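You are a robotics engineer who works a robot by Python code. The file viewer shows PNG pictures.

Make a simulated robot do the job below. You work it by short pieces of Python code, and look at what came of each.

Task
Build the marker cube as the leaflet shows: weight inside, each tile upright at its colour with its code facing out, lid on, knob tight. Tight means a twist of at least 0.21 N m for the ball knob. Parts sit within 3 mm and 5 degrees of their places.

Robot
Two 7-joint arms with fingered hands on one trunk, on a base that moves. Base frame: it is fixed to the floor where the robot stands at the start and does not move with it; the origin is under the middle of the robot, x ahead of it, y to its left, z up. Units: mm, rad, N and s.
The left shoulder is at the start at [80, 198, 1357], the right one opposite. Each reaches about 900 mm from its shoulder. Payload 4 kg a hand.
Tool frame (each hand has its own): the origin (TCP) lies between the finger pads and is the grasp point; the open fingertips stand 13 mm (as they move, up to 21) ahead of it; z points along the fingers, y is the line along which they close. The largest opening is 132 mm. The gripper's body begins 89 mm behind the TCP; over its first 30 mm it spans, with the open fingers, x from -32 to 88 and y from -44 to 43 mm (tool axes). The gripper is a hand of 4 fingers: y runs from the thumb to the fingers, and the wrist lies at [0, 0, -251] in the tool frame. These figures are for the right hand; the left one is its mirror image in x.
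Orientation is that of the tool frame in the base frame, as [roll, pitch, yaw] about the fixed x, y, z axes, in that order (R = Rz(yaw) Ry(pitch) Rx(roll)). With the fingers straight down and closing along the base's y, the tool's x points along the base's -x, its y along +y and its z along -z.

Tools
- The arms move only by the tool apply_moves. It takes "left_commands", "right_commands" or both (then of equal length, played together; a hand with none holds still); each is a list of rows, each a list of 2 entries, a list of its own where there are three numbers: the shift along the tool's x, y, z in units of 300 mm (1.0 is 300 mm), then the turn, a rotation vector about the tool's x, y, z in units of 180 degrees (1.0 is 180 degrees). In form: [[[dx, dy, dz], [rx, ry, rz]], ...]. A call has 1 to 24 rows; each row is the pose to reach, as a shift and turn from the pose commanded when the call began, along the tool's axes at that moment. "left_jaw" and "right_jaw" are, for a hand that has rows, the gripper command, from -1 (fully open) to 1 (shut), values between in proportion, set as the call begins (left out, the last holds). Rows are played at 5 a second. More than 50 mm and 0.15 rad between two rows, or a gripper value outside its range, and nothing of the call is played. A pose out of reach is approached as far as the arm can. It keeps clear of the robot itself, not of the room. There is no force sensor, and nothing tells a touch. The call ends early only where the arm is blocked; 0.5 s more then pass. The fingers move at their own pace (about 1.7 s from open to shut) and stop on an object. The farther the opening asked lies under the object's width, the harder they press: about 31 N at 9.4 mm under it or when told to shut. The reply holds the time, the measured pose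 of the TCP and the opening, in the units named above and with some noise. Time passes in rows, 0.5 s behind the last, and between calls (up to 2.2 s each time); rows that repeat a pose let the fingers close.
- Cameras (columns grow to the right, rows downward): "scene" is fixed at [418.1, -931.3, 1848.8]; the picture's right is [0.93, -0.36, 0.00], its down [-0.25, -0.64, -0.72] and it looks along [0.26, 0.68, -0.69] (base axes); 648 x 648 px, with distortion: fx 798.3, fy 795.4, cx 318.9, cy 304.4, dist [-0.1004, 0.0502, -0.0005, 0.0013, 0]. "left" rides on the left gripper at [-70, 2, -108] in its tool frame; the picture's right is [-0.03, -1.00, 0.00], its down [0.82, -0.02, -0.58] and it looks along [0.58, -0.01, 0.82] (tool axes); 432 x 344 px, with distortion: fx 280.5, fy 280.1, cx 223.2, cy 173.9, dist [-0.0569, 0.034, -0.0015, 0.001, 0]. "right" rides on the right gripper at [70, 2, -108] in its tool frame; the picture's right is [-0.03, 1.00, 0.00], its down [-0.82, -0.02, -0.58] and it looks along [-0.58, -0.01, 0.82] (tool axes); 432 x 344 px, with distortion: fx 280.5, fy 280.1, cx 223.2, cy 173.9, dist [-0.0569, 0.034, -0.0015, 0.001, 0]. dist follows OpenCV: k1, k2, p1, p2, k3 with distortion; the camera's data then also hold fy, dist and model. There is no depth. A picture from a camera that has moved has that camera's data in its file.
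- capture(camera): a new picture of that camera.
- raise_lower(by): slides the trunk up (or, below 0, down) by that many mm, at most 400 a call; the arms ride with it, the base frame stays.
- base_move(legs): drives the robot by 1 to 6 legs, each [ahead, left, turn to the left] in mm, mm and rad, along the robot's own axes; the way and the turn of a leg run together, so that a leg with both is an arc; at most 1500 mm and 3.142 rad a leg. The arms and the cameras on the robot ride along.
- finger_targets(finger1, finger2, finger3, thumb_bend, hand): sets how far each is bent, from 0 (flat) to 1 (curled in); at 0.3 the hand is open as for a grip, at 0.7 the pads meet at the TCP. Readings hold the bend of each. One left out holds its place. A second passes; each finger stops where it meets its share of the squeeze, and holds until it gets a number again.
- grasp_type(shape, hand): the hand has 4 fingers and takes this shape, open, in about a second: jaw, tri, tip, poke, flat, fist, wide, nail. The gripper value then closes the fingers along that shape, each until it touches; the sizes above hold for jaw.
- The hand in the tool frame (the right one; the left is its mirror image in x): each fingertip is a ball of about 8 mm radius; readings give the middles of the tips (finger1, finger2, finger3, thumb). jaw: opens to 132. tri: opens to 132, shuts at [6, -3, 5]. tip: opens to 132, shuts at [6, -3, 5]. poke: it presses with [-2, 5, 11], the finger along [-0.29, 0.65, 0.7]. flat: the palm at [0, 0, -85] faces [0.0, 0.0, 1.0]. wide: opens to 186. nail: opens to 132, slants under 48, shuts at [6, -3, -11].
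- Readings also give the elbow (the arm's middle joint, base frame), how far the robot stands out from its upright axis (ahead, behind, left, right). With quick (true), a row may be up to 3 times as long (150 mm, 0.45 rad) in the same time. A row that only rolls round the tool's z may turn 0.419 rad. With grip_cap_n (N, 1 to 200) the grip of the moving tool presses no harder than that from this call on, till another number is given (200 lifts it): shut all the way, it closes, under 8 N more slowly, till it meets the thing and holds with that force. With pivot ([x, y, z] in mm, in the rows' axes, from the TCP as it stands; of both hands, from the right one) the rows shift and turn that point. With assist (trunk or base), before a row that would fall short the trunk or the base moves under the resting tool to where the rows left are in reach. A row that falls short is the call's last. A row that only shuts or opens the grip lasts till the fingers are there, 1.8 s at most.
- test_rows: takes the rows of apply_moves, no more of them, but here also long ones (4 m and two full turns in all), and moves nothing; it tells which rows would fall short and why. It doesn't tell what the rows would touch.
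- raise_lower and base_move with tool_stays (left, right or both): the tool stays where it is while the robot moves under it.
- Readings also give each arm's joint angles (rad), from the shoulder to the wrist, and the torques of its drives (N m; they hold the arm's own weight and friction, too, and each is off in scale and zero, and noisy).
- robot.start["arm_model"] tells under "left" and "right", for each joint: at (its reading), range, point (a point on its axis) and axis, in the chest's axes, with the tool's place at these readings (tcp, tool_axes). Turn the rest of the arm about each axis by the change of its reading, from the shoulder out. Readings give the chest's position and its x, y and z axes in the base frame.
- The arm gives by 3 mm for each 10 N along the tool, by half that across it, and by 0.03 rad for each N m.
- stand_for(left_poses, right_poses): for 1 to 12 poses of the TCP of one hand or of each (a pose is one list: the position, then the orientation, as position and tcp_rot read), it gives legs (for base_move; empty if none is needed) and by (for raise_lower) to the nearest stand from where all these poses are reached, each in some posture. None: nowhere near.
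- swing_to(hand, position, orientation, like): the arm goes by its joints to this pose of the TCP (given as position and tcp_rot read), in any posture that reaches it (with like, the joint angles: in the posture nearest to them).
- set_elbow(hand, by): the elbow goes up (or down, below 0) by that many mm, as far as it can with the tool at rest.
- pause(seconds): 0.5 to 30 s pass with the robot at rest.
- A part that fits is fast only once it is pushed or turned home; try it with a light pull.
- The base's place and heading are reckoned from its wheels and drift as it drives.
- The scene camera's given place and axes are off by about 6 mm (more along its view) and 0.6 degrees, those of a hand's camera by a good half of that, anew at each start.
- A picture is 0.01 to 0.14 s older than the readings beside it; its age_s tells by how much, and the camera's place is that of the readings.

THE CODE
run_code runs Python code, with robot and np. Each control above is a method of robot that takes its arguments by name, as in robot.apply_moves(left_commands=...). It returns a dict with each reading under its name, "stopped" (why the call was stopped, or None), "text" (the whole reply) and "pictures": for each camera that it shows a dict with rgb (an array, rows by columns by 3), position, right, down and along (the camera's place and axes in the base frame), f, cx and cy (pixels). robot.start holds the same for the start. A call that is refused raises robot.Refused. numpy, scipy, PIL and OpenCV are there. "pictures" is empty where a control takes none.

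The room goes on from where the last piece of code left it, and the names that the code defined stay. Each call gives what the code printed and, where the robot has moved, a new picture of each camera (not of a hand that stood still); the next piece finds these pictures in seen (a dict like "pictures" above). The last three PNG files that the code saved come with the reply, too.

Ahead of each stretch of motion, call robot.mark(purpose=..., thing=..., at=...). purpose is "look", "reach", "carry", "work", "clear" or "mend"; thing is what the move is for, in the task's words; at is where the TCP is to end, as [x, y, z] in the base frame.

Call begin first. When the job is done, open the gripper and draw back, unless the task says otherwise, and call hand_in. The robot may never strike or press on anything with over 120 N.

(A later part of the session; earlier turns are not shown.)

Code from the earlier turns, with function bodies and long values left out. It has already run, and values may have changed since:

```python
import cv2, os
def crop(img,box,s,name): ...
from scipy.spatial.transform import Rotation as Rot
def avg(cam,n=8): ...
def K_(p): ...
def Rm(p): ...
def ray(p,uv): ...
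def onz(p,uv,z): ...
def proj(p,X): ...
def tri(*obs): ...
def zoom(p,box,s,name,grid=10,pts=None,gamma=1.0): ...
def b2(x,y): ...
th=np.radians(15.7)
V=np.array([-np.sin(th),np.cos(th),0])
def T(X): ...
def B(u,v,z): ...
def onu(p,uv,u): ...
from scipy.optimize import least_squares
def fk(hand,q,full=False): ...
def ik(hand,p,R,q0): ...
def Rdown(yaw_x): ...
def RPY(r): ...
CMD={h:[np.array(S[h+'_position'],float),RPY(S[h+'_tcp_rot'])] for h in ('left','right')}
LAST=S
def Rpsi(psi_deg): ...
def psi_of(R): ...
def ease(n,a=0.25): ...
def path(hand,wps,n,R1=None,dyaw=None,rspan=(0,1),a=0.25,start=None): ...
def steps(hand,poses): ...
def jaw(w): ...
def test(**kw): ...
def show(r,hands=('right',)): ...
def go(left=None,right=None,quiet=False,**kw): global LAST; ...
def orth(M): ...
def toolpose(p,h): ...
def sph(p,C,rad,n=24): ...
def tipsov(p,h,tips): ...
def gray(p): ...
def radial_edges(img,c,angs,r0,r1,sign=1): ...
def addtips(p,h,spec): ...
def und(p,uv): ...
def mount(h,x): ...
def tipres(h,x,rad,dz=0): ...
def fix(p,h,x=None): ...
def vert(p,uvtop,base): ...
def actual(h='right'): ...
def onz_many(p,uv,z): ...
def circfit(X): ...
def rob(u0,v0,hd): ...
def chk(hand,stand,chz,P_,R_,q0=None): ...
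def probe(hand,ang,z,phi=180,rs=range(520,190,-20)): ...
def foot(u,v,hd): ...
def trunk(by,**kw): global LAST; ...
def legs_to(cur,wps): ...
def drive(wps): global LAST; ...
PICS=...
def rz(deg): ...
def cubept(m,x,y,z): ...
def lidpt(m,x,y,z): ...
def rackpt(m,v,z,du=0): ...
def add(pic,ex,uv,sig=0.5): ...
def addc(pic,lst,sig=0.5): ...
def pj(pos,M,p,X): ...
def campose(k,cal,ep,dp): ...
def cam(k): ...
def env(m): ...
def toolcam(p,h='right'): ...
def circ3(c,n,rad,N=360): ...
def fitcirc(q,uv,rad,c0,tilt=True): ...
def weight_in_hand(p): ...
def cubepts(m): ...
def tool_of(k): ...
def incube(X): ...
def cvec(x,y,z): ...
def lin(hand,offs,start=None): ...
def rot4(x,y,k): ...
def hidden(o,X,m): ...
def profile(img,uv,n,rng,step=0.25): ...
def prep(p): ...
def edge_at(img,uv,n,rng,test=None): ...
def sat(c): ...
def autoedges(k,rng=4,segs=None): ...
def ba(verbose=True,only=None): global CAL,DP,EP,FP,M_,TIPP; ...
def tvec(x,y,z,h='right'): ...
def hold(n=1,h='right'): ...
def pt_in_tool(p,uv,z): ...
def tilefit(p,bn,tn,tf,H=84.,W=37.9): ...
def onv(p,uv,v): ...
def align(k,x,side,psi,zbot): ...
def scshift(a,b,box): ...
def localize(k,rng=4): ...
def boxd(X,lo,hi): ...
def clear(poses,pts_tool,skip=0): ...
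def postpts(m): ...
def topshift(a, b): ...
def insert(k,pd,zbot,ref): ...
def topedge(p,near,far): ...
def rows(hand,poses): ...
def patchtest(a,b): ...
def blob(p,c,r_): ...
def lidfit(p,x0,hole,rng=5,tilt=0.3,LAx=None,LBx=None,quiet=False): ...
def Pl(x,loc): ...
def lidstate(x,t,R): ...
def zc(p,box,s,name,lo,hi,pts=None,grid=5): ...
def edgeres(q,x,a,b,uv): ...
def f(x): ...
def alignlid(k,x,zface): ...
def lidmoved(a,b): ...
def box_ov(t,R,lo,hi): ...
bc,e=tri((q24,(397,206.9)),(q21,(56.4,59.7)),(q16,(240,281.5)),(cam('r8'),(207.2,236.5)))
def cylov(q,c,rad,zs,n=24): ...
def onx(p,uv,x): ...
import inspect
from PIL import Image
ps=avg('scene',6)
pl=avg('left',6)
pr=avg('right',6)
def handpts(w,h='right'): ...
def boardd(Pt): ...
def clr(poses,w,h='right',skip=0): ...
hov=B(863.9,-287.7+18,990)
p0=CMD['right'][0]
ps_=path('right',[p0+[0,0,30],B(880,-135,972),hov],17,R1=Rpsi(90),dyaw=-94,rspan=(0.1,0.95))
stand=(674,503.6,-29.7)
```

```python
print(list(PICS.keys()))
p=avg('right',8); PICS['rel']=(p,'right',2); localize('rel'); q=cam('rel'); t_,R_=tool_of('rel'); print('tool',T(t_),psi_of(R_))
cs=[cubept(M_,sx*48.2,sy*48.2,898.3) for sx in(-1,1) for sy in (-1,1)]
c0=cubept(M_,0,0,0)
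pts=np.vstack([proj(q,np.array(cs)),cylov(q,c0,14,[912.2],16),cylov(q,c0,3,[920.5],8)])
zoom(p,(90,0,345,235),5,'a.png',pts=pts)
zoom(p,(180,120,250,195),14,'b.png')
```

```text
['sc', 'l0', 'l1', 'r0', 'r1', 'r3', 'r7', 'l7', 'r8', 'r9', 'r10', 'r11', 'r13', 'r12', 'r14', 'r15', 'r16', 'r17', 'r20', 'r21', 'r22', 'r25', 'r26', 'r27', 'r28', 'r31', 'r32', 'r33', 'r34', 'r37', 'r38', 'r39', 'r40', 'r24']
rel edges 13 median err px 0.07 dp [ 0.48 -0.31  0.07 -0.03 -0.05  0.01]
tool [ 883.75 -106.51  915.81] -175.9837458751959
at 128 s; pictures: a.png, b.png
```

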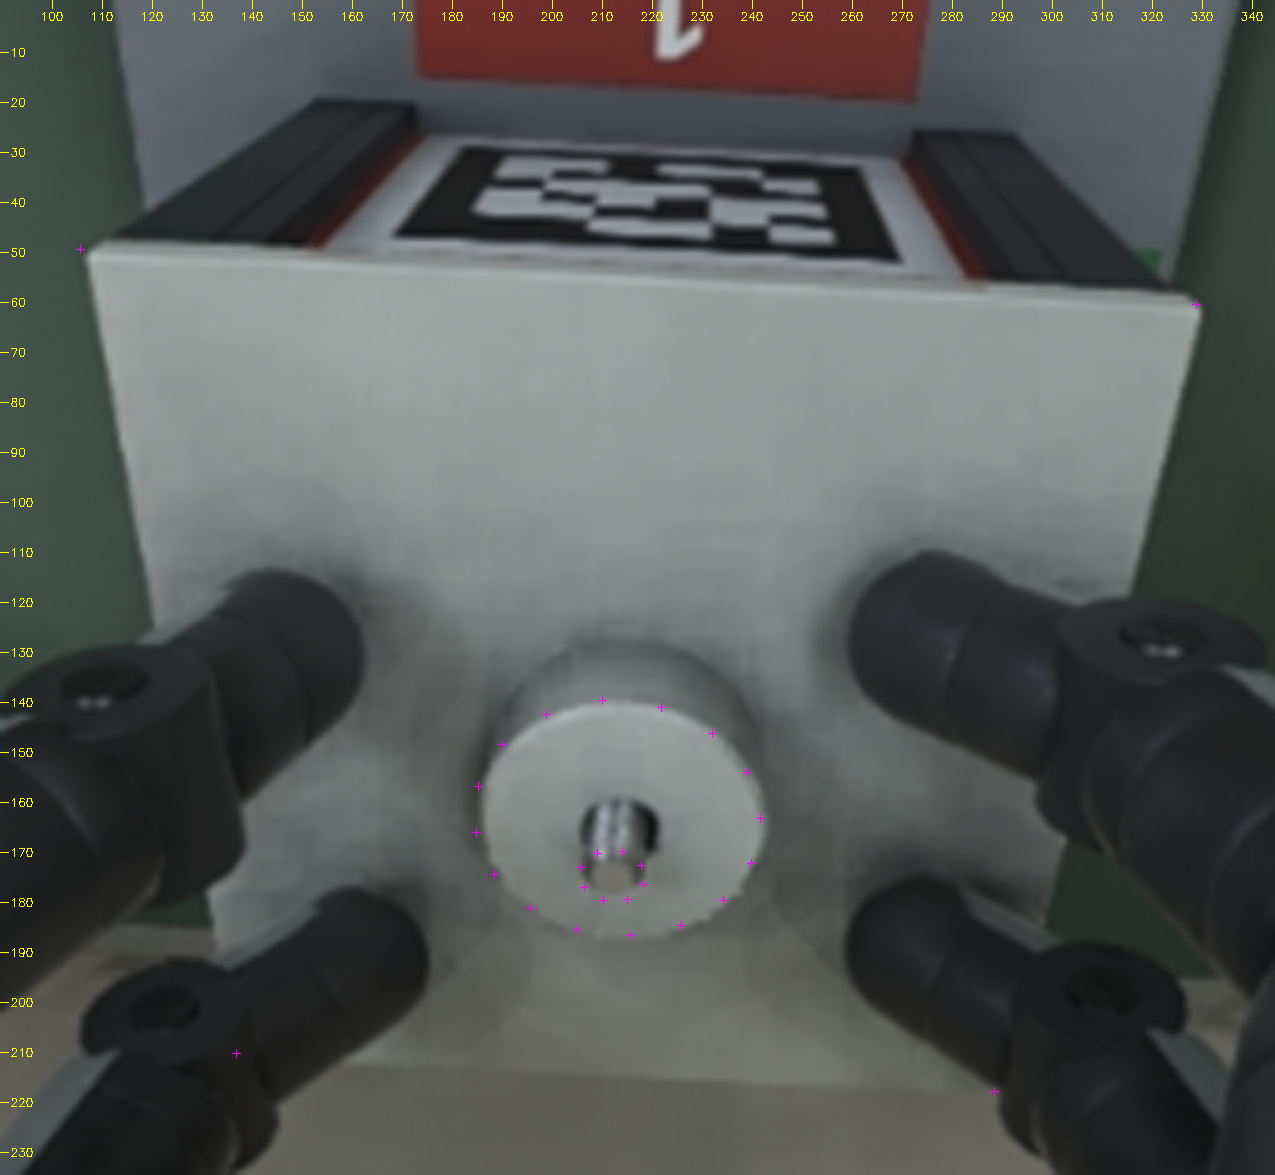

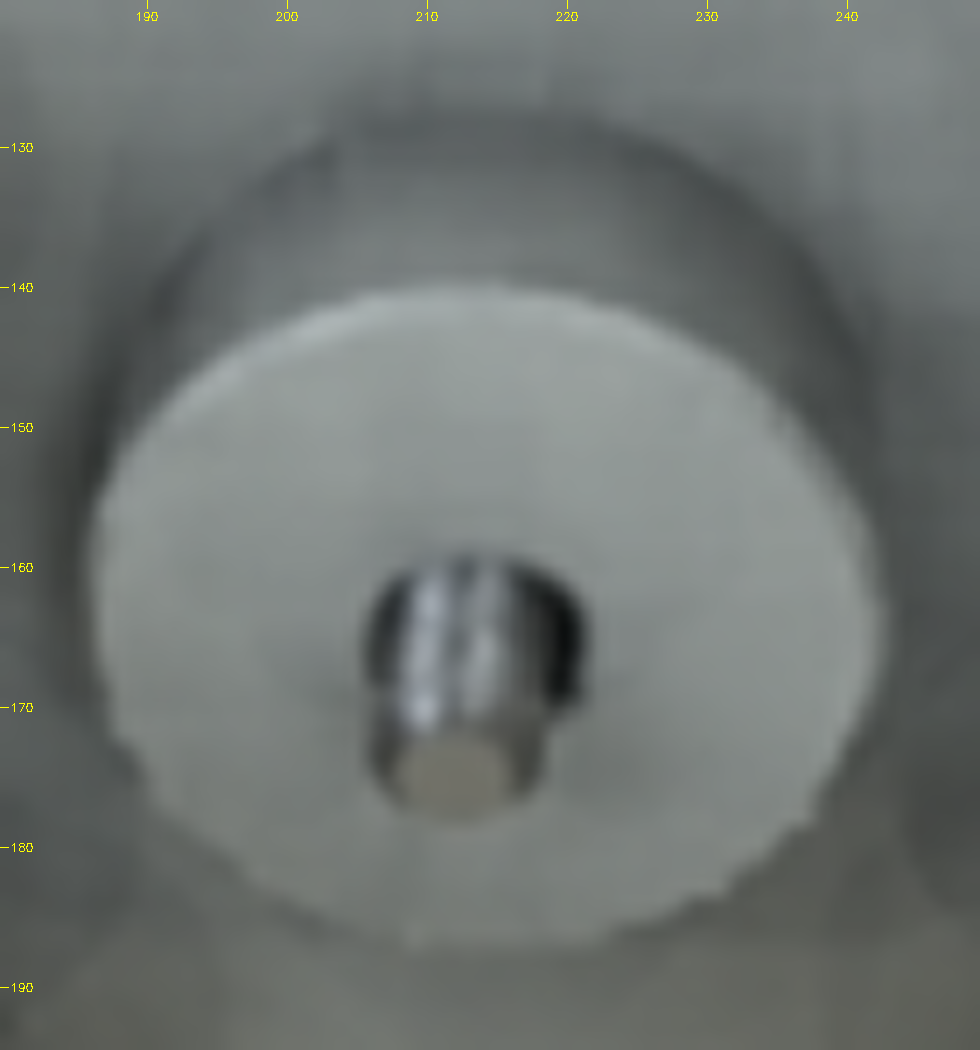

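```python
studT=onz(q,(211.9,175.0),920.5); print('stud top',T(studT))
p0=CMD['right'][0]
ps_=path('right',[p0+[0,0,30],B(880,-135,972),hov],16,R1=Rpsi(90),dyaw=-94,rspan=(0.1,0.97))
print(steps('right',ps_),clr(ps_,42,skip=2))
robot.mark(purpose='reach',thing='knob',at=B(863.9,-269.7,817).tolist())
r=go(right=ps_)
```

```text
stud top [ 883.69 -107.55  920.5 ]
(np.float64(16.57001301046779), 0.1313873367183148) {'board': 30.3, 'cube': 18.2, 'stud': 15.8, 'wall': 70.4, 'table': 117.0}
right T [ 863.19 -271.3   989.4 ] err [-0.71 -1.6  -0.6 ] rot err deg [ 0.11 -0.18 -0.33] psi 89.7 w 42.8
   q [0.684, 0.909, 0.117, 0.63, 2.464, 2.035, 1.265] tau [-1.6, 19.25, 10.48, 6.71, -0.29, 0.03, -0.03]
   tips [[18.7, 28.9, 5.4], [-18.1, 28.4, 4.7], [-18.4, -29.4, 5.6], [17.8, -29.3, 4.4]] bend [0.57, 0.57, 0.57, 0.57]
t 131.1 chest [512.6, 664.8, 1411.3] base [512.1, 667.1, -0.244] stopped None
at 131 s; pictures: scene, right
```

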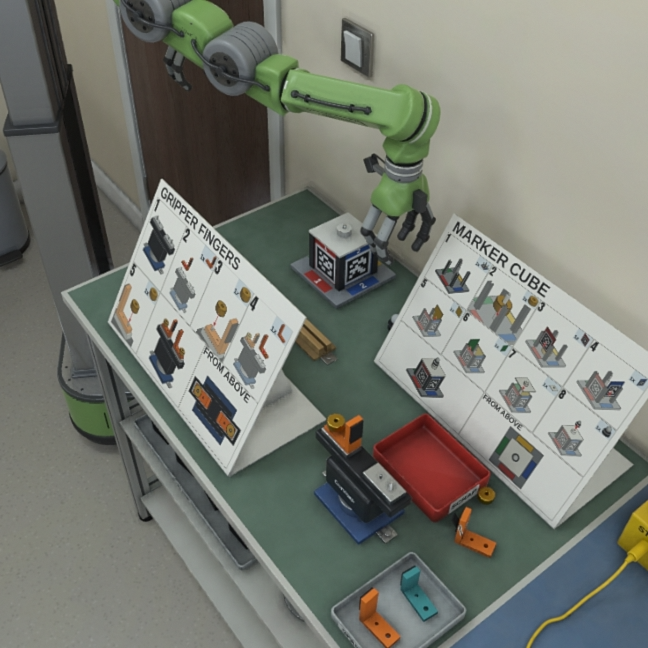

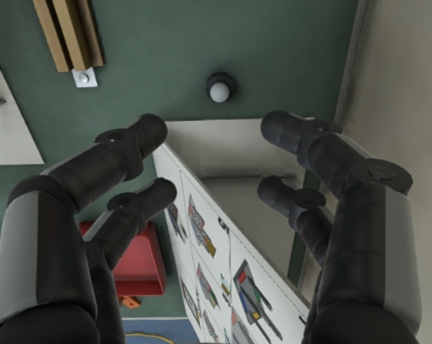

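```python
p=avg('right',8); PICS['k0']=(p,'right',2); q=cam('k0'); t_,R_=tool_of('k0'); print('tool',T(t_),psi_of(R_))
pts=np.vstack([sph(q,bc,9.3,12),cylov(q,bc,14,[815.5],12)])
zoom(p,(190,55,252,120),14,'a.png',pts=pts,gamma=0.6)
e=np.array([B(778.5+150*s,-328,803+260*s) for s in np.linspace(0,1,14)])
zoom(p,(100,80,380,344),4,'b.png',pts=proj(q,e))
ps=avg('scene',6); zoom(ps,(330,110,480,370),4,'c.png')
```

```text
tool [ 864.34 -269.82  988.49] 89.74972150132477
at 131 s; pictures: a.png, b.png, c.png
```

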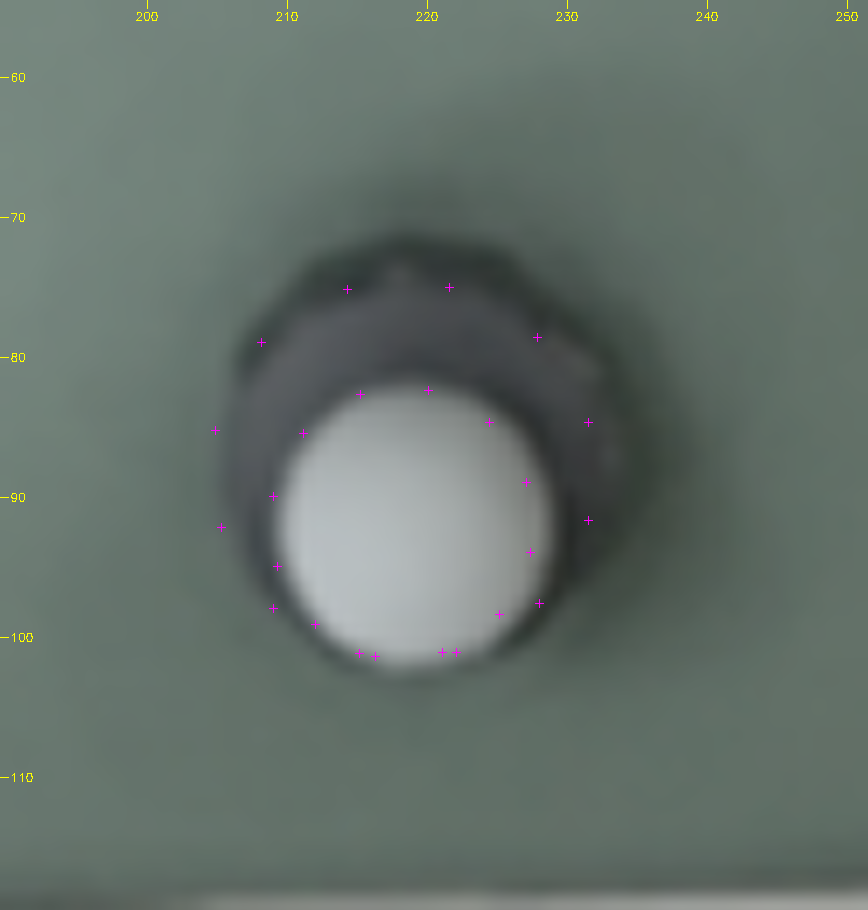

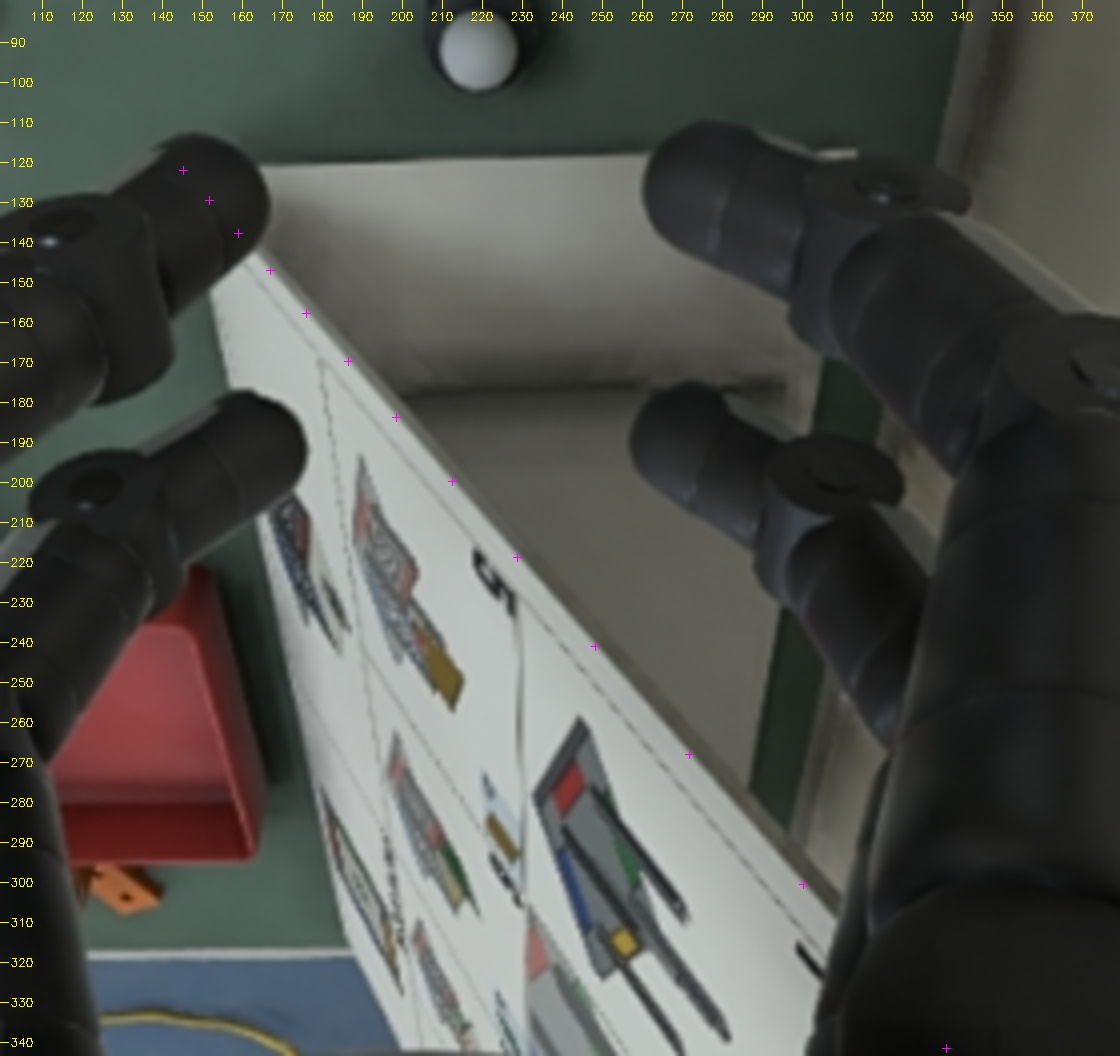

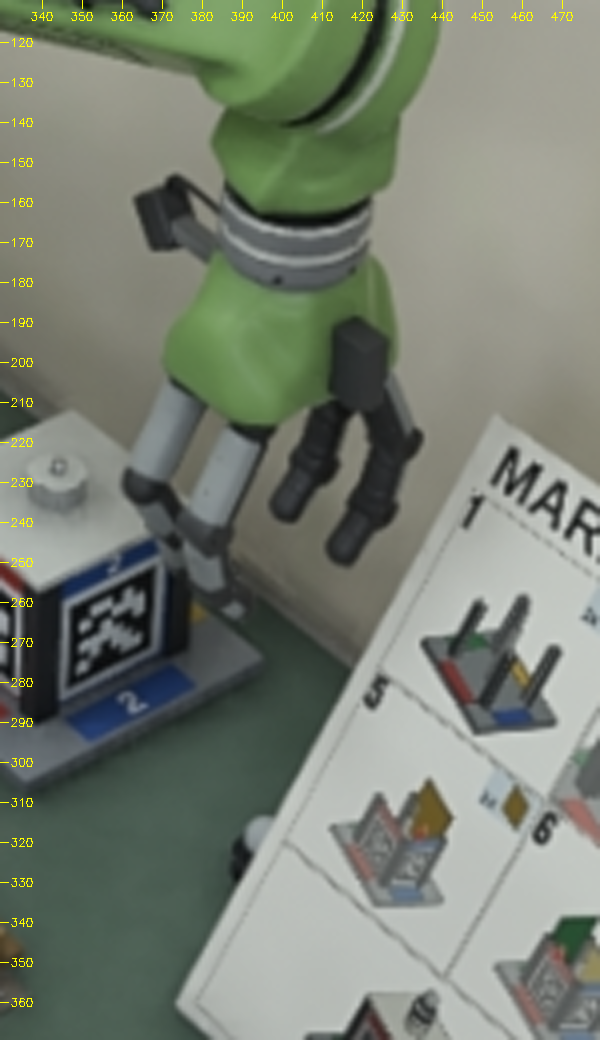

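```python
r=trunk(-138)
```

```text
left T [850.69 361.59 903.8 ] err [-1.45  1.52 -0.78] rot err deg [ 0.11 -0.26 -0.07] psi -91.4 w 50.1
   q [-1.014, -0.979, 1.546, 1.429, 1.105, -2.649, -0.532] tau [0.13, 3.26, 9.99, 4.9, 0.03, 0.06, -0.03]
   tips [[-17.8, 33.1, 5.1], [17.8, 33.2, 5.4], [18.1, -32.9, 5.1], [-18.7, -33.2, 5.4]] bend [0.55, 0.55, 0.55, 0.55]
right T [ 863.26 -269.56  851.  ] err [-0.64  0.14 -1.  ] rot err deg [ 0.13 -0.24 -0.05] psi 90.0 w 42.8
   q [0.684, 0.923, 0.084, 0.642, 2.473, 2.019, 1.272] tau [-1.28, 19.5, 10.54, 7.02, -0.41, 0.01, -0.03]
   tips [[18.7, 28.9, 5.4], [-18.1, 28.4, 4.7], [-18.4, -29.4, 5.6], [17.8, -29.3, 4.4]] bend [0.57, 0.57, 0.57, 0.57]
t 133.3 chest [512.2, 665.3, 1277.3] base [512.1, 667.1, -0.244] stopped None
at 133 s; pictures: scene, right, left
```

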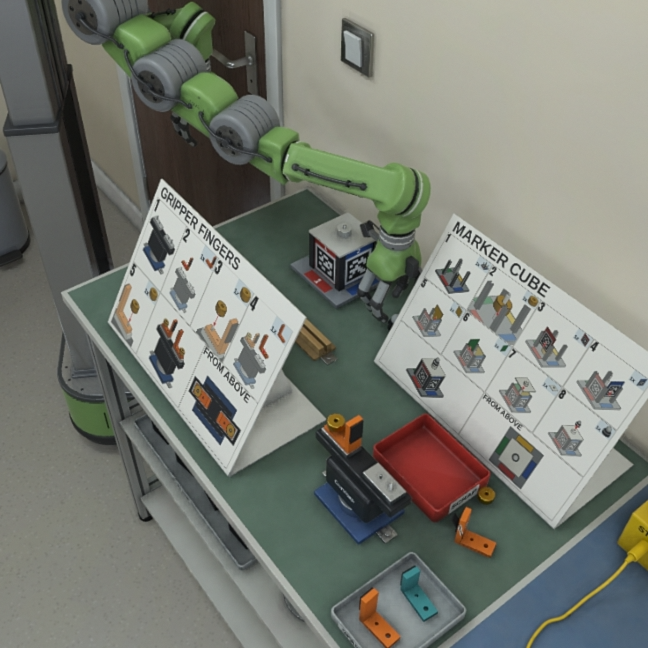

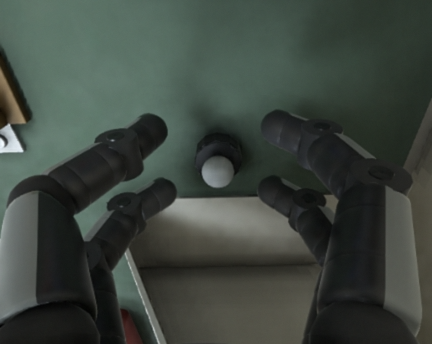

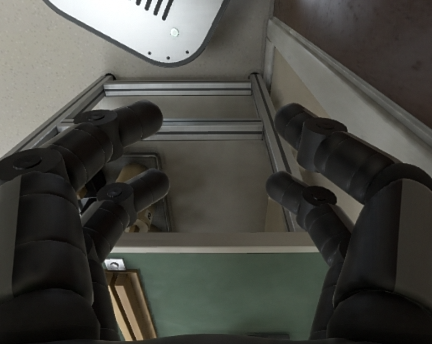

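```python
p=avg('right',12); PICS['k1']=(p,'right',2); q=cam('k1'); t_,R_=tool_of('k1'); print('tool',T(t_),psi_of(R_))
pts=np.vstack([sph(q,bc,9.3,12),cylov(q,bc,14,[815.5,799.5],12)])
zoom(p,(185,120,255,197),14,'a.png',pts=pts,gamma=0.55)
zoom(p,(185,120,255,197),14,'b.png',gamma=0.45)
uv,ax=blob(p,(217.5,171.5),16); print(uv,ax)
try:
    uv,ax=None,None
    for k,c,r_ in (('k0',(219,92),10),('k1',(217.5,171.5),16.5)):
        e=radial_edges(gray(PICS[k][0]),c,np.radians(np.arange(0,360,15)),r_-3,r_+3,-1)[:,:2]; el=cv2.fitEllipse(e.astype(np.float32)); print(k,el,T(onz(cam(k),el[0],826.15)))
except Exception as e: print(e)
```

```text
tool [ 863.66 -268.45  852.07] 89.89255532032206
[218.07 170.43] (33.90903091430664, 37.191925048828125)
k0 ((219.17337036132812, 92.04853057861328), (19.04535675048828, 19.53659439086914), 174.96194458007812) [ 864.89 -287.87  826.15]
k1 ((217.41734313964844, 171.3726806640625), (31.762664794921875, 32.151268005371094), 65.0614242553711) [ 864.   -287.73  826.15]
at 133 s; pictures: a.png, b.png
```

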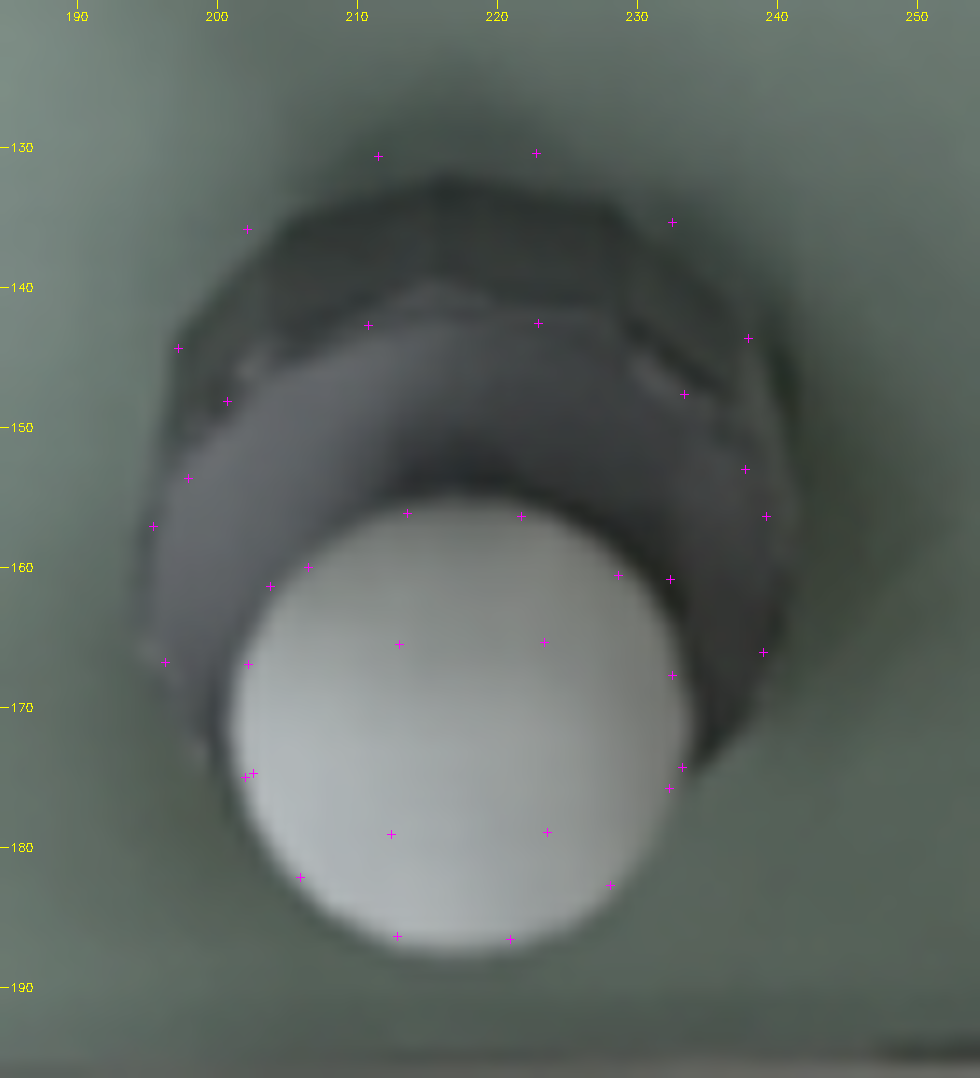

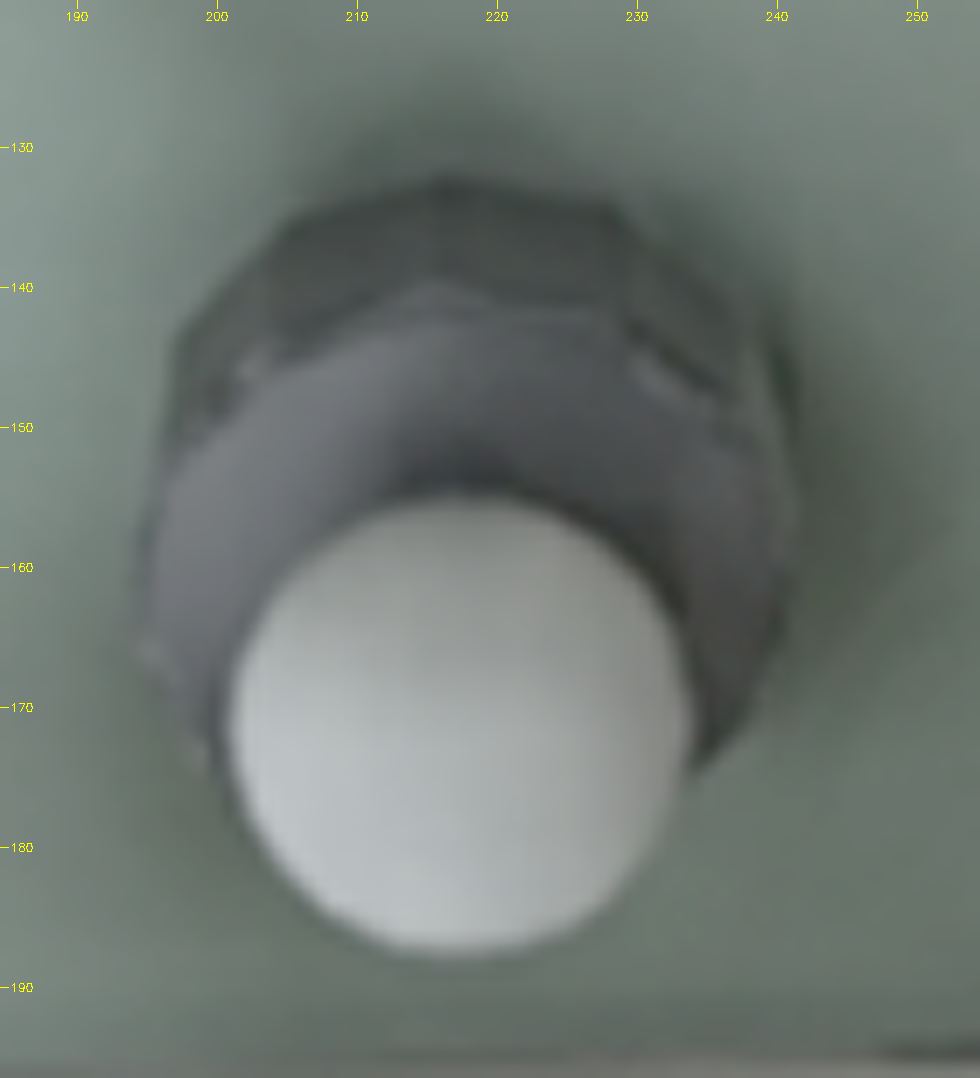

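```python
kc=onz(q,(217.42,171.37),826.15)
bot=[(-2,(197,144)),(-1,(205.6,135)),(0,(216.5,131.9)),(1,(228,134.1))]
top=[(-1,(202.8,144.2)),(0,(215.6,139.4)),(1,(229.2,141.8)),(2,(238.3,149.6))]
def vert(x,k,z):
    a=np.radians(x[0]-30*k)+th; return np.array([kc[0]+x[1]*np.cos(a),kc[1]+x[1]*np.sin(a),z])
def f(x): return np.r_[np.concatenate([proj(q,vert(x,k,x[2])[None])[0]-uv for k,uv in bot]),np.concatenate([proj(q,vert(x,k,x[3])[None])[0]-uv for k,uv in top])]
s=least_squares(f,[92,15,802,813]); print(s.x,np.round(s.fun,1)); x=s.x
pts=proj(q,np.array([vert(x,k,z) for k in range(12) for z in x[2:4]]))
zoom(p,(185,120,255,197),14,'a.png',pts=pts,gamma=0.45)
X,e=tri((cam('k0'),(219.17,92.05)),(q,(217.42,171.37))); print(T(X),e)
o=np.array(q['position']); L=np.linalg.norm(kc-o); print('dist',L,'ball r',L*16/280.5)
# ball in tool frame
qt=toolcam(p); o,d=ray(qt,(217.42,171.37)); print('ball in tool',o+d*L)
# leaflet foot edge
for uv in ((180,197.3),(218,195.4),(255,195)): print(T(onz(q,uv,802.5)))
```

```text
[ 91.69  15.11 804.4  814.88] [-0.3 -0.5 -1.2  0.4 -0.4 -0.   0.3 -0.   0.8 -0.7  0.3  0.5 -0.5  0.4 -0.1  0. ]
[ 864.44 -287.94  825.88] [0.45, 0.45]
dist 166.73698302273363 ball r 9.510843951385874
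ball in tool [-19.33   0.29  25.89]
[ 834.27 -326.92  802.5 ]
[ 862.71 -325.95  802.5 ]
[ 890.19 -326.47  802.5 ]
at 133 s; pictures: a.png
```

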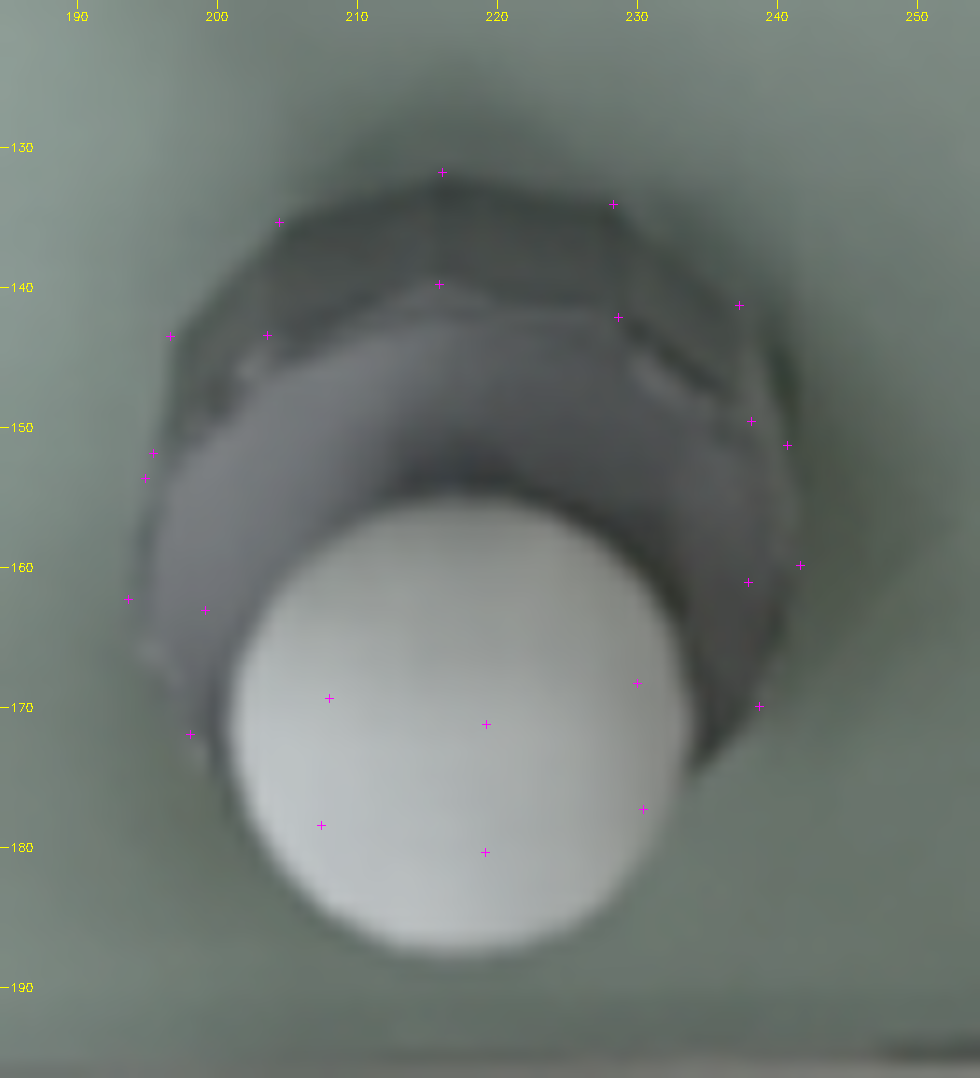

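```python
ballW=CMD['right'][0]+CMD['right'][1]@np.array([-19.33,0.29,25.89]); print(T(ballW))
Rk=Rpsi(106.7); tgt=ballW-Rk@np.array([-18,0,-8.4]); print(T(tgt))
ps_=path('right',[tgt+[0,0,16],tgt],5,R1=Rk,dyaw=16.7,rspan=(0,0.62))
print([np.round(T(a),1).tolist()+[round(psi_of(b),1)] for a,b in ps_]); print(clr(ps_,42)); test(right=ps_)
rs=[robot.capture(camera='right') for i in range(4)]; print([x['right_position'] for x in rs if 'right_position' in x],[np.round(x['pictures']['right']['position'],1) for x in rs])
```

```text
[ 864.19 -289.03  826.11]
[ 859.02 -271.79  817.71]
[[862.3, -270.4, 848.1, np.float64(95.1)], [859.7, -271.5, 839.7, np.float64(101.0)], [859.0, -271.8, 830.8, np.float64(106.6)], [859.0, -271.8, 822.0, np.float64(106.7)], [859.0, -271.8, 817.7, np.float64(106.7)]]
{'board': 2.6, 'cube': 23.7, 'stud': 64.7, 'wall': 82.5, 'table': 5.2}
right max step [8.91 0.1 ]
every row is in reach
right fingertips at the last pose, as now bent (base frame): [[915.0, 1.0, 811.0], [934.0, -29.0, 813.0], [885.0, -60.0, 813.0], [866.0, -30.0, 813.0]]
[] [array([886.7,  42.9, 960.4]), array([886.7,  42.9, 960.4]), array([886.7,  42.9, 960.4]), array([886.7,  42.9, 960.4])]
at 133 s; pictures: scene
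```

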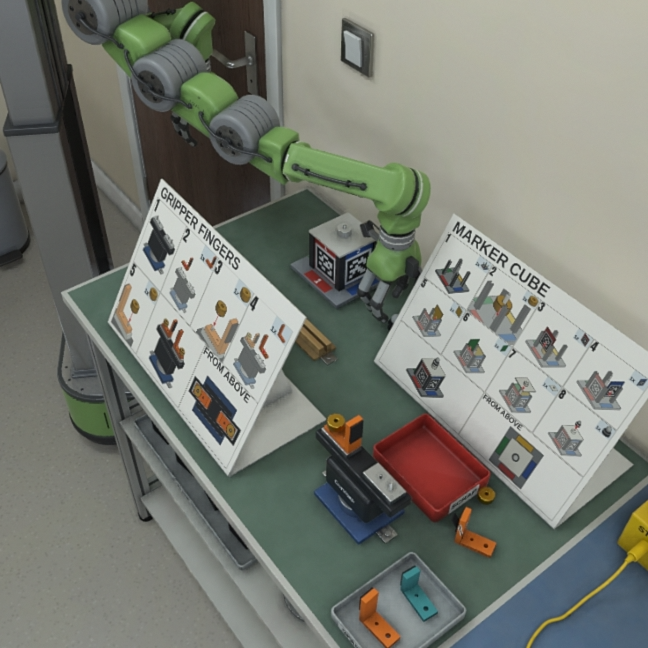

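```python
robot.mark(purpose='reach',thing='knob',at=tgt.tolist())
r=go(right=ps_)
p=avg('right',10); PICS['k2']=(p,'right',2); qt=toolcam(p)
pred=np.array([-18,0,-8.4])
pts=np.vstack([sph(qt,pred,9.5,12),cylov(qt,pred,15.1,[pred[2]+11.2,pred[2]+21.7],12)]+[sph(qt,np.array(t),8,12) for t in r['right_fingertips']])
zoom(p,(130,100,310,250),6,'a.png',pts=pts,gamma=0.55)
```

```text
right T [ 859.17 -272.66  816.7 ] err [ 0.15 -0.88 -1.01] rot err deg [ 0.11  0.25 -0.19] psi 106.5 w 42.8
   q [0.691, 0.99, -0.009, 0.538, 2.559, 1.841, 1.065] tau [-1.71, 19.76, 10.48, 6.72, -0.32, -0.03, 0.03]
   tips [[18.7, 28.9, 5.4], [-18.1, 28.4, 4.7], [-18.4, -29.4, 5.6], [17.8, -29.3, 4.4]] bend [0.57, 0.57, 0.57, 0.57]
t 134.7 chest [512.3, 665.1, 1277.3] base [512.1, 667.1, -0.244] stopped None
at 135 s; pictures: scene, right, a.png
```

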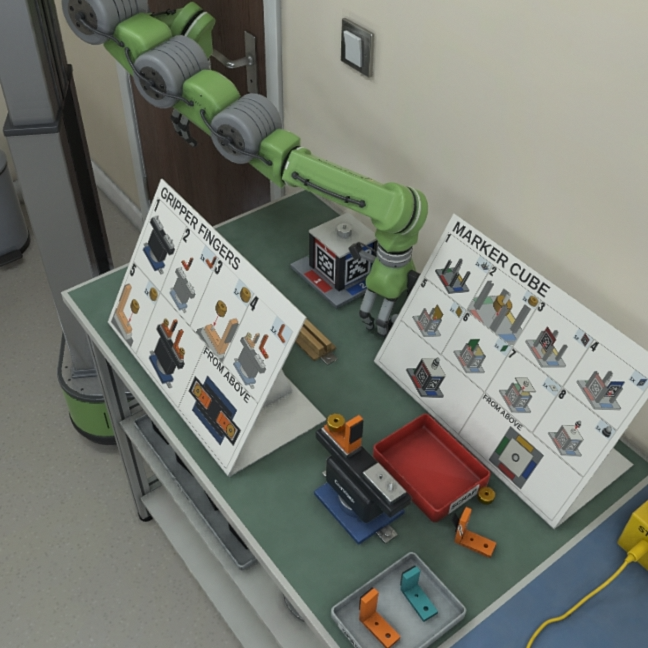

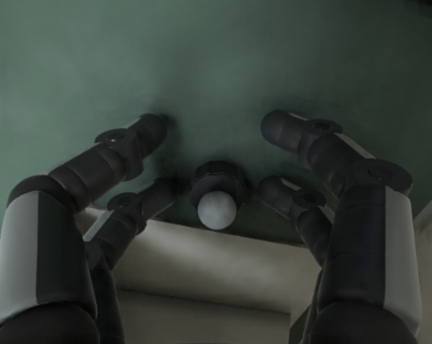

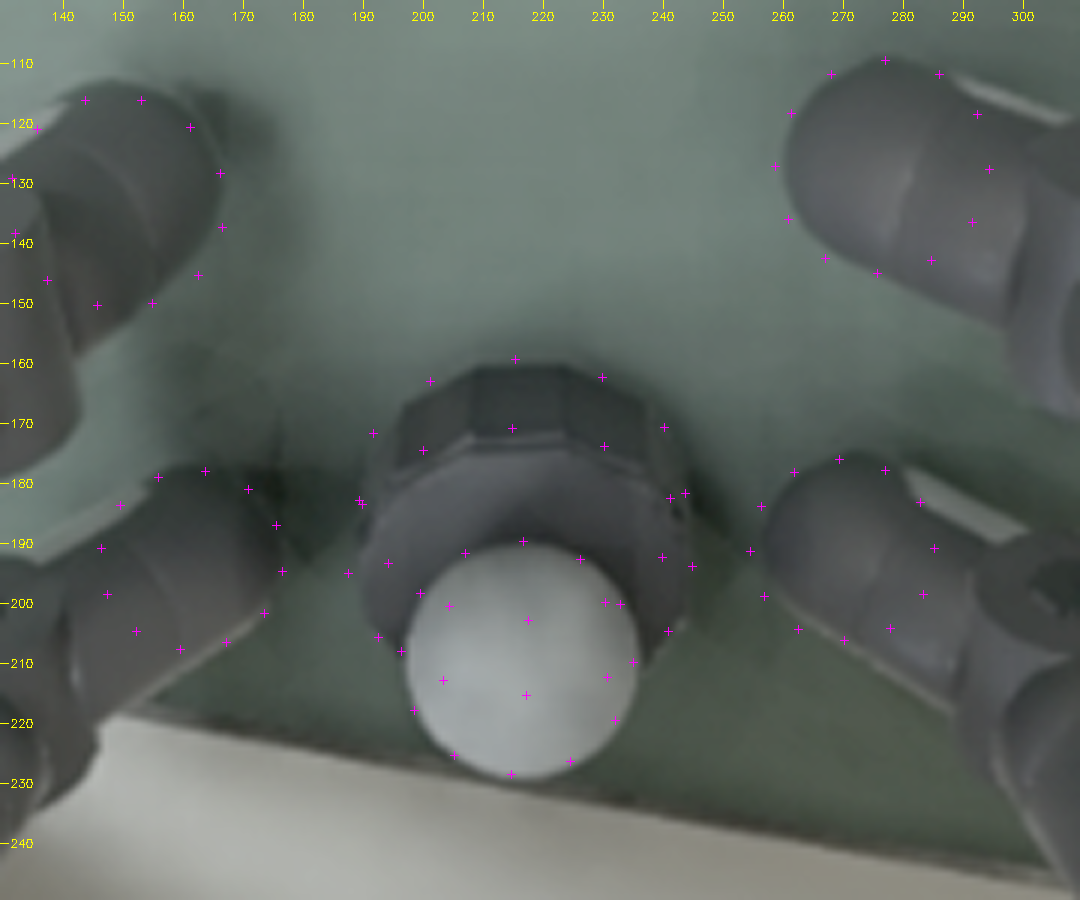

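```python
r=go(right=lin('right',[[0,0,-2.0]]))
r=go(right=hold(2),right_jaw=jaw(18),grip_cap_n=26)
p=avg('right',10); PICS['k3']=(p,'right',2); qt=toolcam(p)
pred=np.array([-18,0,-10.4])
pts=np.vstack([sph(qt,pred,9.5,12),cylov(qt,pred,15.1,[pred[2]+11.2,pred[2]+21.7],12)]+[sph(qt,np.array(t),8,12) for t in r['right_fingertips']])
zoom(p,(130,100,310,250),6,'a.png',pts=pts,gamma=0.55)
```

```text
right T [ 857.43 -272.59  815.7 ] err [-1.59 -0.8  -0.01] rot err deg [ 0.11  0.25 -0.36] psi 106.3 w 42.8
   q [0.693, 0.995, -0.016, 0.532, 2.562, 1.831, 1.07] tau [-2.33, 20.35, 10.12, 6.28, -0.25, -0.12, 0.04]
   tips [[18.7, 28.9, 5.4], [-18.1, 28.4, 4.7], [-18.4, -29.4, 5.6], [17.8, -29.3, 4.4]] bend [0.57, 0.57, 0.57, 0.57]
t 135.2 chest [512.2, 665.1, 1277.3] base [512.1, 667.1, -0.244] stopped None
right T [ 857.74 -272.57  815.6 ] err [-1.28 -0.79 -0.11] rot err deg [ 0.05  0.14 -0.13] psi 106.6 w 21.5
   q [0.693, 0.995, -0.016, 0.532, 2.564, 1.829, 1.07] tau [-1.66, 20.23, 10.31, 6.56, -0.31, -0.05, 0.0]
   tips [[17.9, 2.9, -0.7], [-17.9, 19.9, 4.7], [-17.9, -19.7, 3.8], [18.1, -8.7, 0.8]] bend [0.74, 0.63, 0.63, 0.65]
t 136.7 chest [512.3, 665.1, 1277.3] base [512.1, 667.1, -0.244] stopped None
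at 137 s; pictures: scene, right, a.png
```

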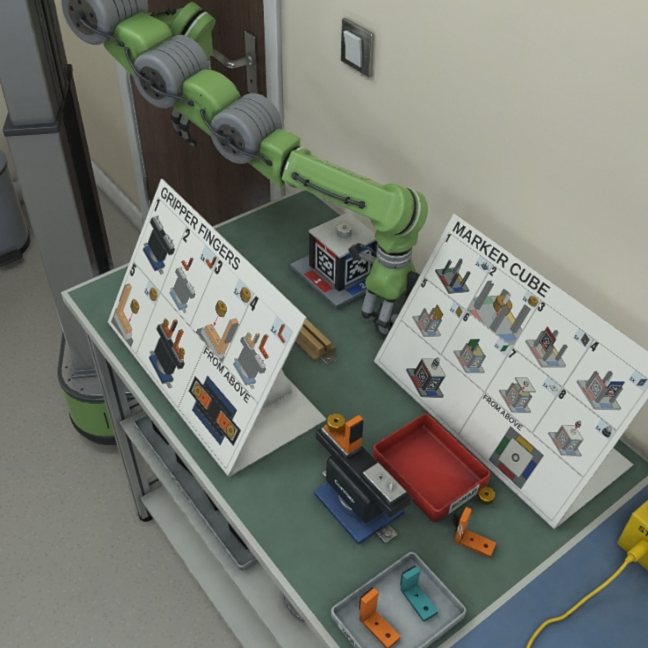

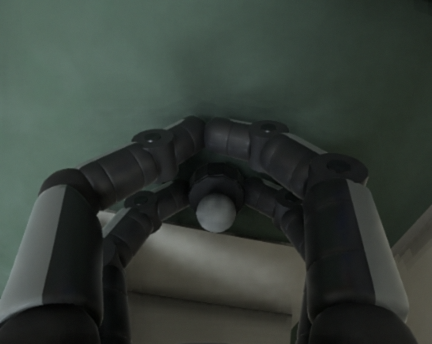

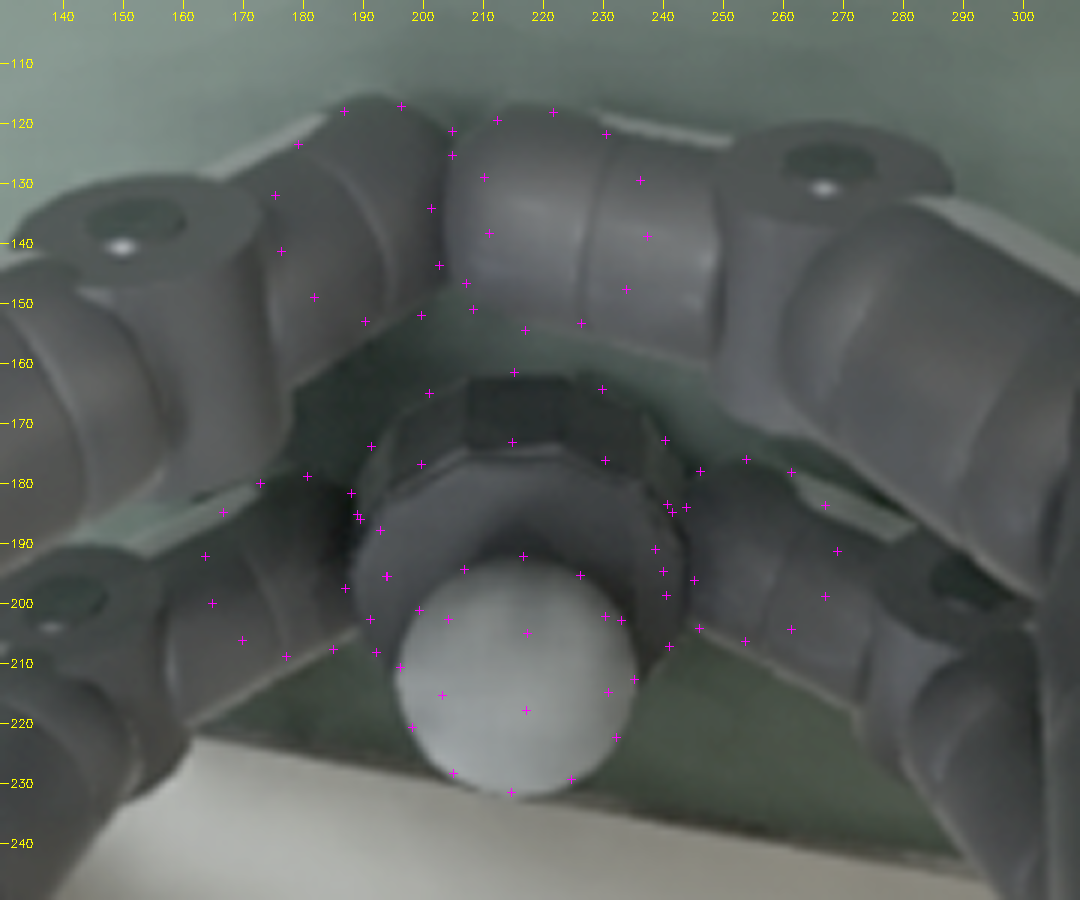

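```python
def ballfit(p,c,r_,sign=-1):
    for it in range(2):
        e=radial_edges(gray(p),c,np.radians(np.arange(0,360,10)),r_-3,r_+3,sign); good=e[:,2]>0.35*np.median(e[:,2]); e=e[good,:2]
        s=least_squares(lambda x: np.linalg.norm(e-x[:2],axis=1)-x[2],[c[0],c[1],r_],loss='soft_l1',f_scale=0.3); c,r_=s.x[:2],s.x[2]
    return c,r_
for k,c in (('k2',(216.6,209.6)),('k3',(215.6,212.6))):
    c,r_=ballfit(PICS[k][0],c,19.8); o,d=ray(toolcam(PICS[k][0]),c); print(k,c,r_,'at x=-18:',o+d*(-18-o[0])/d[0],'at z:',o+d*((-8.4 if k=='k2' else -10.4)-o[2])/d[2])
def Rleft(al):
    a=np.radians(al); z=-np.sin(a)*V-np.cos(a)*np.array([0,0,1.]); x=-np.cos(a)*V+np.sin(a)*np.array([0,0,1.]); return np.c_[x,np.cross(z,x),z]
RL=Rleft(60); holdL=cubept(M_,0,37.5,870); preL=holdL-RL[:,2]*55
print(T(holdL),T(preL))
N=22
pl_=path('left',[B(872,170,935),preL],N,R1=RL,rspan=(0,0.85))
Rs=Rpsi(225); KT=np.array([-18.,0,16.2])   # knob's underside in the tool frame
tgtR=studT+[0,0,9]-Rs@KT; print(T(tgtR))
p0=CMD['right'][0]
pr_=path('right',[p0+[0,0,25],B(862,-245,905),B(868,-180,958),tgtR],N,R1=Rs,dyaw=225-106.7,rspan=(0.2,0.98))
print(clr(pr_,24),clr(pl_,120,'left'))
print([np.round(T(a),0).tolist()+[round(psi_of(b))] for a,b in pr_])
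test(left=pl_,right=pr_)
# left elbow along the way (least joint change)
c,Rb=rob(*stand); qL=np.array(LAST['left_joint angles']); chz=LAST['chest position'][2]
for P_,R_ in pl_[::3]+[(holdL,RL)]:
    qL,e=ik('left',Rb.T@(P_-c)-[3,0,chz],Rb.T@R_,qL); pts=fk('left',qL,True)[2]
    print(np.round(qL,2),round(e,1),[np.round(T(Rb@(x+[3,0,chz])+c)) for x in pts[[1,2,3,4,5]]])
print(T(np.array(LAST['left_elbow'])))
```

```text
k2 [216.62 209.63] 19.340743689068557 at x=-18: [-18.     0.41  -8.86] at z: [-18.43   0.38  -8.4 ]
k3 [215.77 212.44] 19.59682106719006 at x=-18: [-18.     0.02 -10.86] at z: [-18.43  -0.   -10.4 ]
[883.51 -69.99 870.  ] [883.51 -22.36 897.5 ]
[ 870.96 -120.27  945.7 ]
{'board': 2.6, 'cube': 23.2, 'stud': 15.1, 'wall': 73.9, 'table': 4.4} {'board': 280.2, 'cube': 23.3, 'stud': 78.0, 'wall': 27.5, 'table': 63.2}
[[859.0, -272.0, 818.0, 107], [859.0, -272.0, 823.0, 107], [859.0, -272.0, 830.0, 107], [859.0, -272.0, 840.0, 107], [859.0, -270.0, 853.0, 108], [860.0, -266.0, 867.0, 112], [860.0, -260.0, 879.0, 120], [861.0, -254.0, 892.0, 128], [862.0, -246.0, 904.0, 135], [863.0, -238.0, 915.0, 143], [864.0, -229.0, 926.0, 151], [865.0, -220.0, 936.0, 158], [866.0, -209.0, 946.0, -194], [867.0, -197.0, 953.0, -186], [868.0, -184.0, 958.0, -179], [869.0, -170.0, 958.0, -171], [869.0, -156.0, 957.0, -163], [870.0, -143.0, 954.0, -156], [870.0, -133.0, 951.0, -148], [871.0, -126.0, 949.0, -140], [871.0, -122.0, 947.0, -136], [871.0, -120.0, 946.0, -135]]
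left max step [22.61  0.06]
right max step [14.1   0.13]
every row is in reach
left fingertips at the last pose, as now bent (base frame): [[822.0, 214.0, 878.0], [827.0, 196.0, 909.0], [890.0, 214.0, 909.0], [886.0, 231.0, 878.0]]
right fingertips at the last pose, as now bent (base frame): [[859.0, 106.0, 946.0], [862.0, 145.0, 941.0], [897.0, 126.0, 941.0], [870.0, 100.0, 944.0]]
[-1.01 -0.97  1.54  1.44  1.1  -2.64 -0.54] 0.0 [array([ 842.,  634., 1278.]), array([ 836.,  773., 1183.]), array([ 842.,  652., 1061.]), array([ 846.,  549., 1069.]), array([ 854.,  361., 1157.])]
[-0.99 -0.88  1.38  1.6   0.97 -2.46 -0.69] 0.0 [array([ 842.,  634., 1278.]), array([ 834.,  763., 1170.]), array([ 841.,  651., 1040.]), array([ 848.,  549., 1058.]), array([ 858.,  370., 1163.])]
[-0.97 -0.69  1.23  1.61  0.84 -2.23 -0.86] 0.0 [array([ 842.,  634., 1278.]), array([ 833.,  741., 1148.]), array([ 843.,  624., 1023.]), array([ 851.,  523., 1047.]), array([ 865.,  351., 1162.])]
[-0.96 -0.53  1.09  1.59  0.69 -1.94 -1.03] 0.0 [array([ 842.,  634., 1278.]), array([ 834.,  718., 1132.]), array([ 846.,  599., 1010.]), array([ 855.,  498., 1033.]), array([ 872.,  325., 1147.])]
[-0.95 -0.38  0.94  1.52  0.55 -1.59 -1.19] 0.0 [array([ 842.,  634., 1278.]), array([ 836.,  696., 1122.]), array([848., 577., 998.]), array([ 858.,  475., 1015.]), array([ 877.,  295., 1116.])]
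[-0.95 -0.22  0.77  1.41  0.43 -1.2  -1.35] 0.0 [array([ 842.,  634., 1278.]), array([ 838.,  672., 1114.]), array([851., 554., 989.]), array([861., 451., 992.]), array([ 880.,  259., 1070.])]
[-0.96 -0.04  0.62  1.24  0.36 -0.91 -1.46] 0.0 [array([ 842.,  634., 1278.]), array([ 842.,  641., 1110.]), array([854., 520., 990.]), array([863., 417., 979.]), array([ 883.,  217., 1031.])]
[-0.96  0.05  0.58  1.16  0.35 -0.86 -1.48] 0.0 [array([ 842.,  634., 1278.]), array([ 843.,  627., 1110.]), array([855., 500., 995.]), array([865., 397., 980.]), array([ 884.,  195., 1023.])]
[-0.97  0.28  0.43  0.93  0.31 -0.69 -1.54] 0.0 [array([ 842.,  634., 1278.]), array([ 846.,  589., 1116.]), array([ 858.,  453., 1011.]), array([866., 354., 982.]), array([884., 148., 996.])]
[ 839.8   655.09 1060.7 ]
at 137 s; pictures: scene
```

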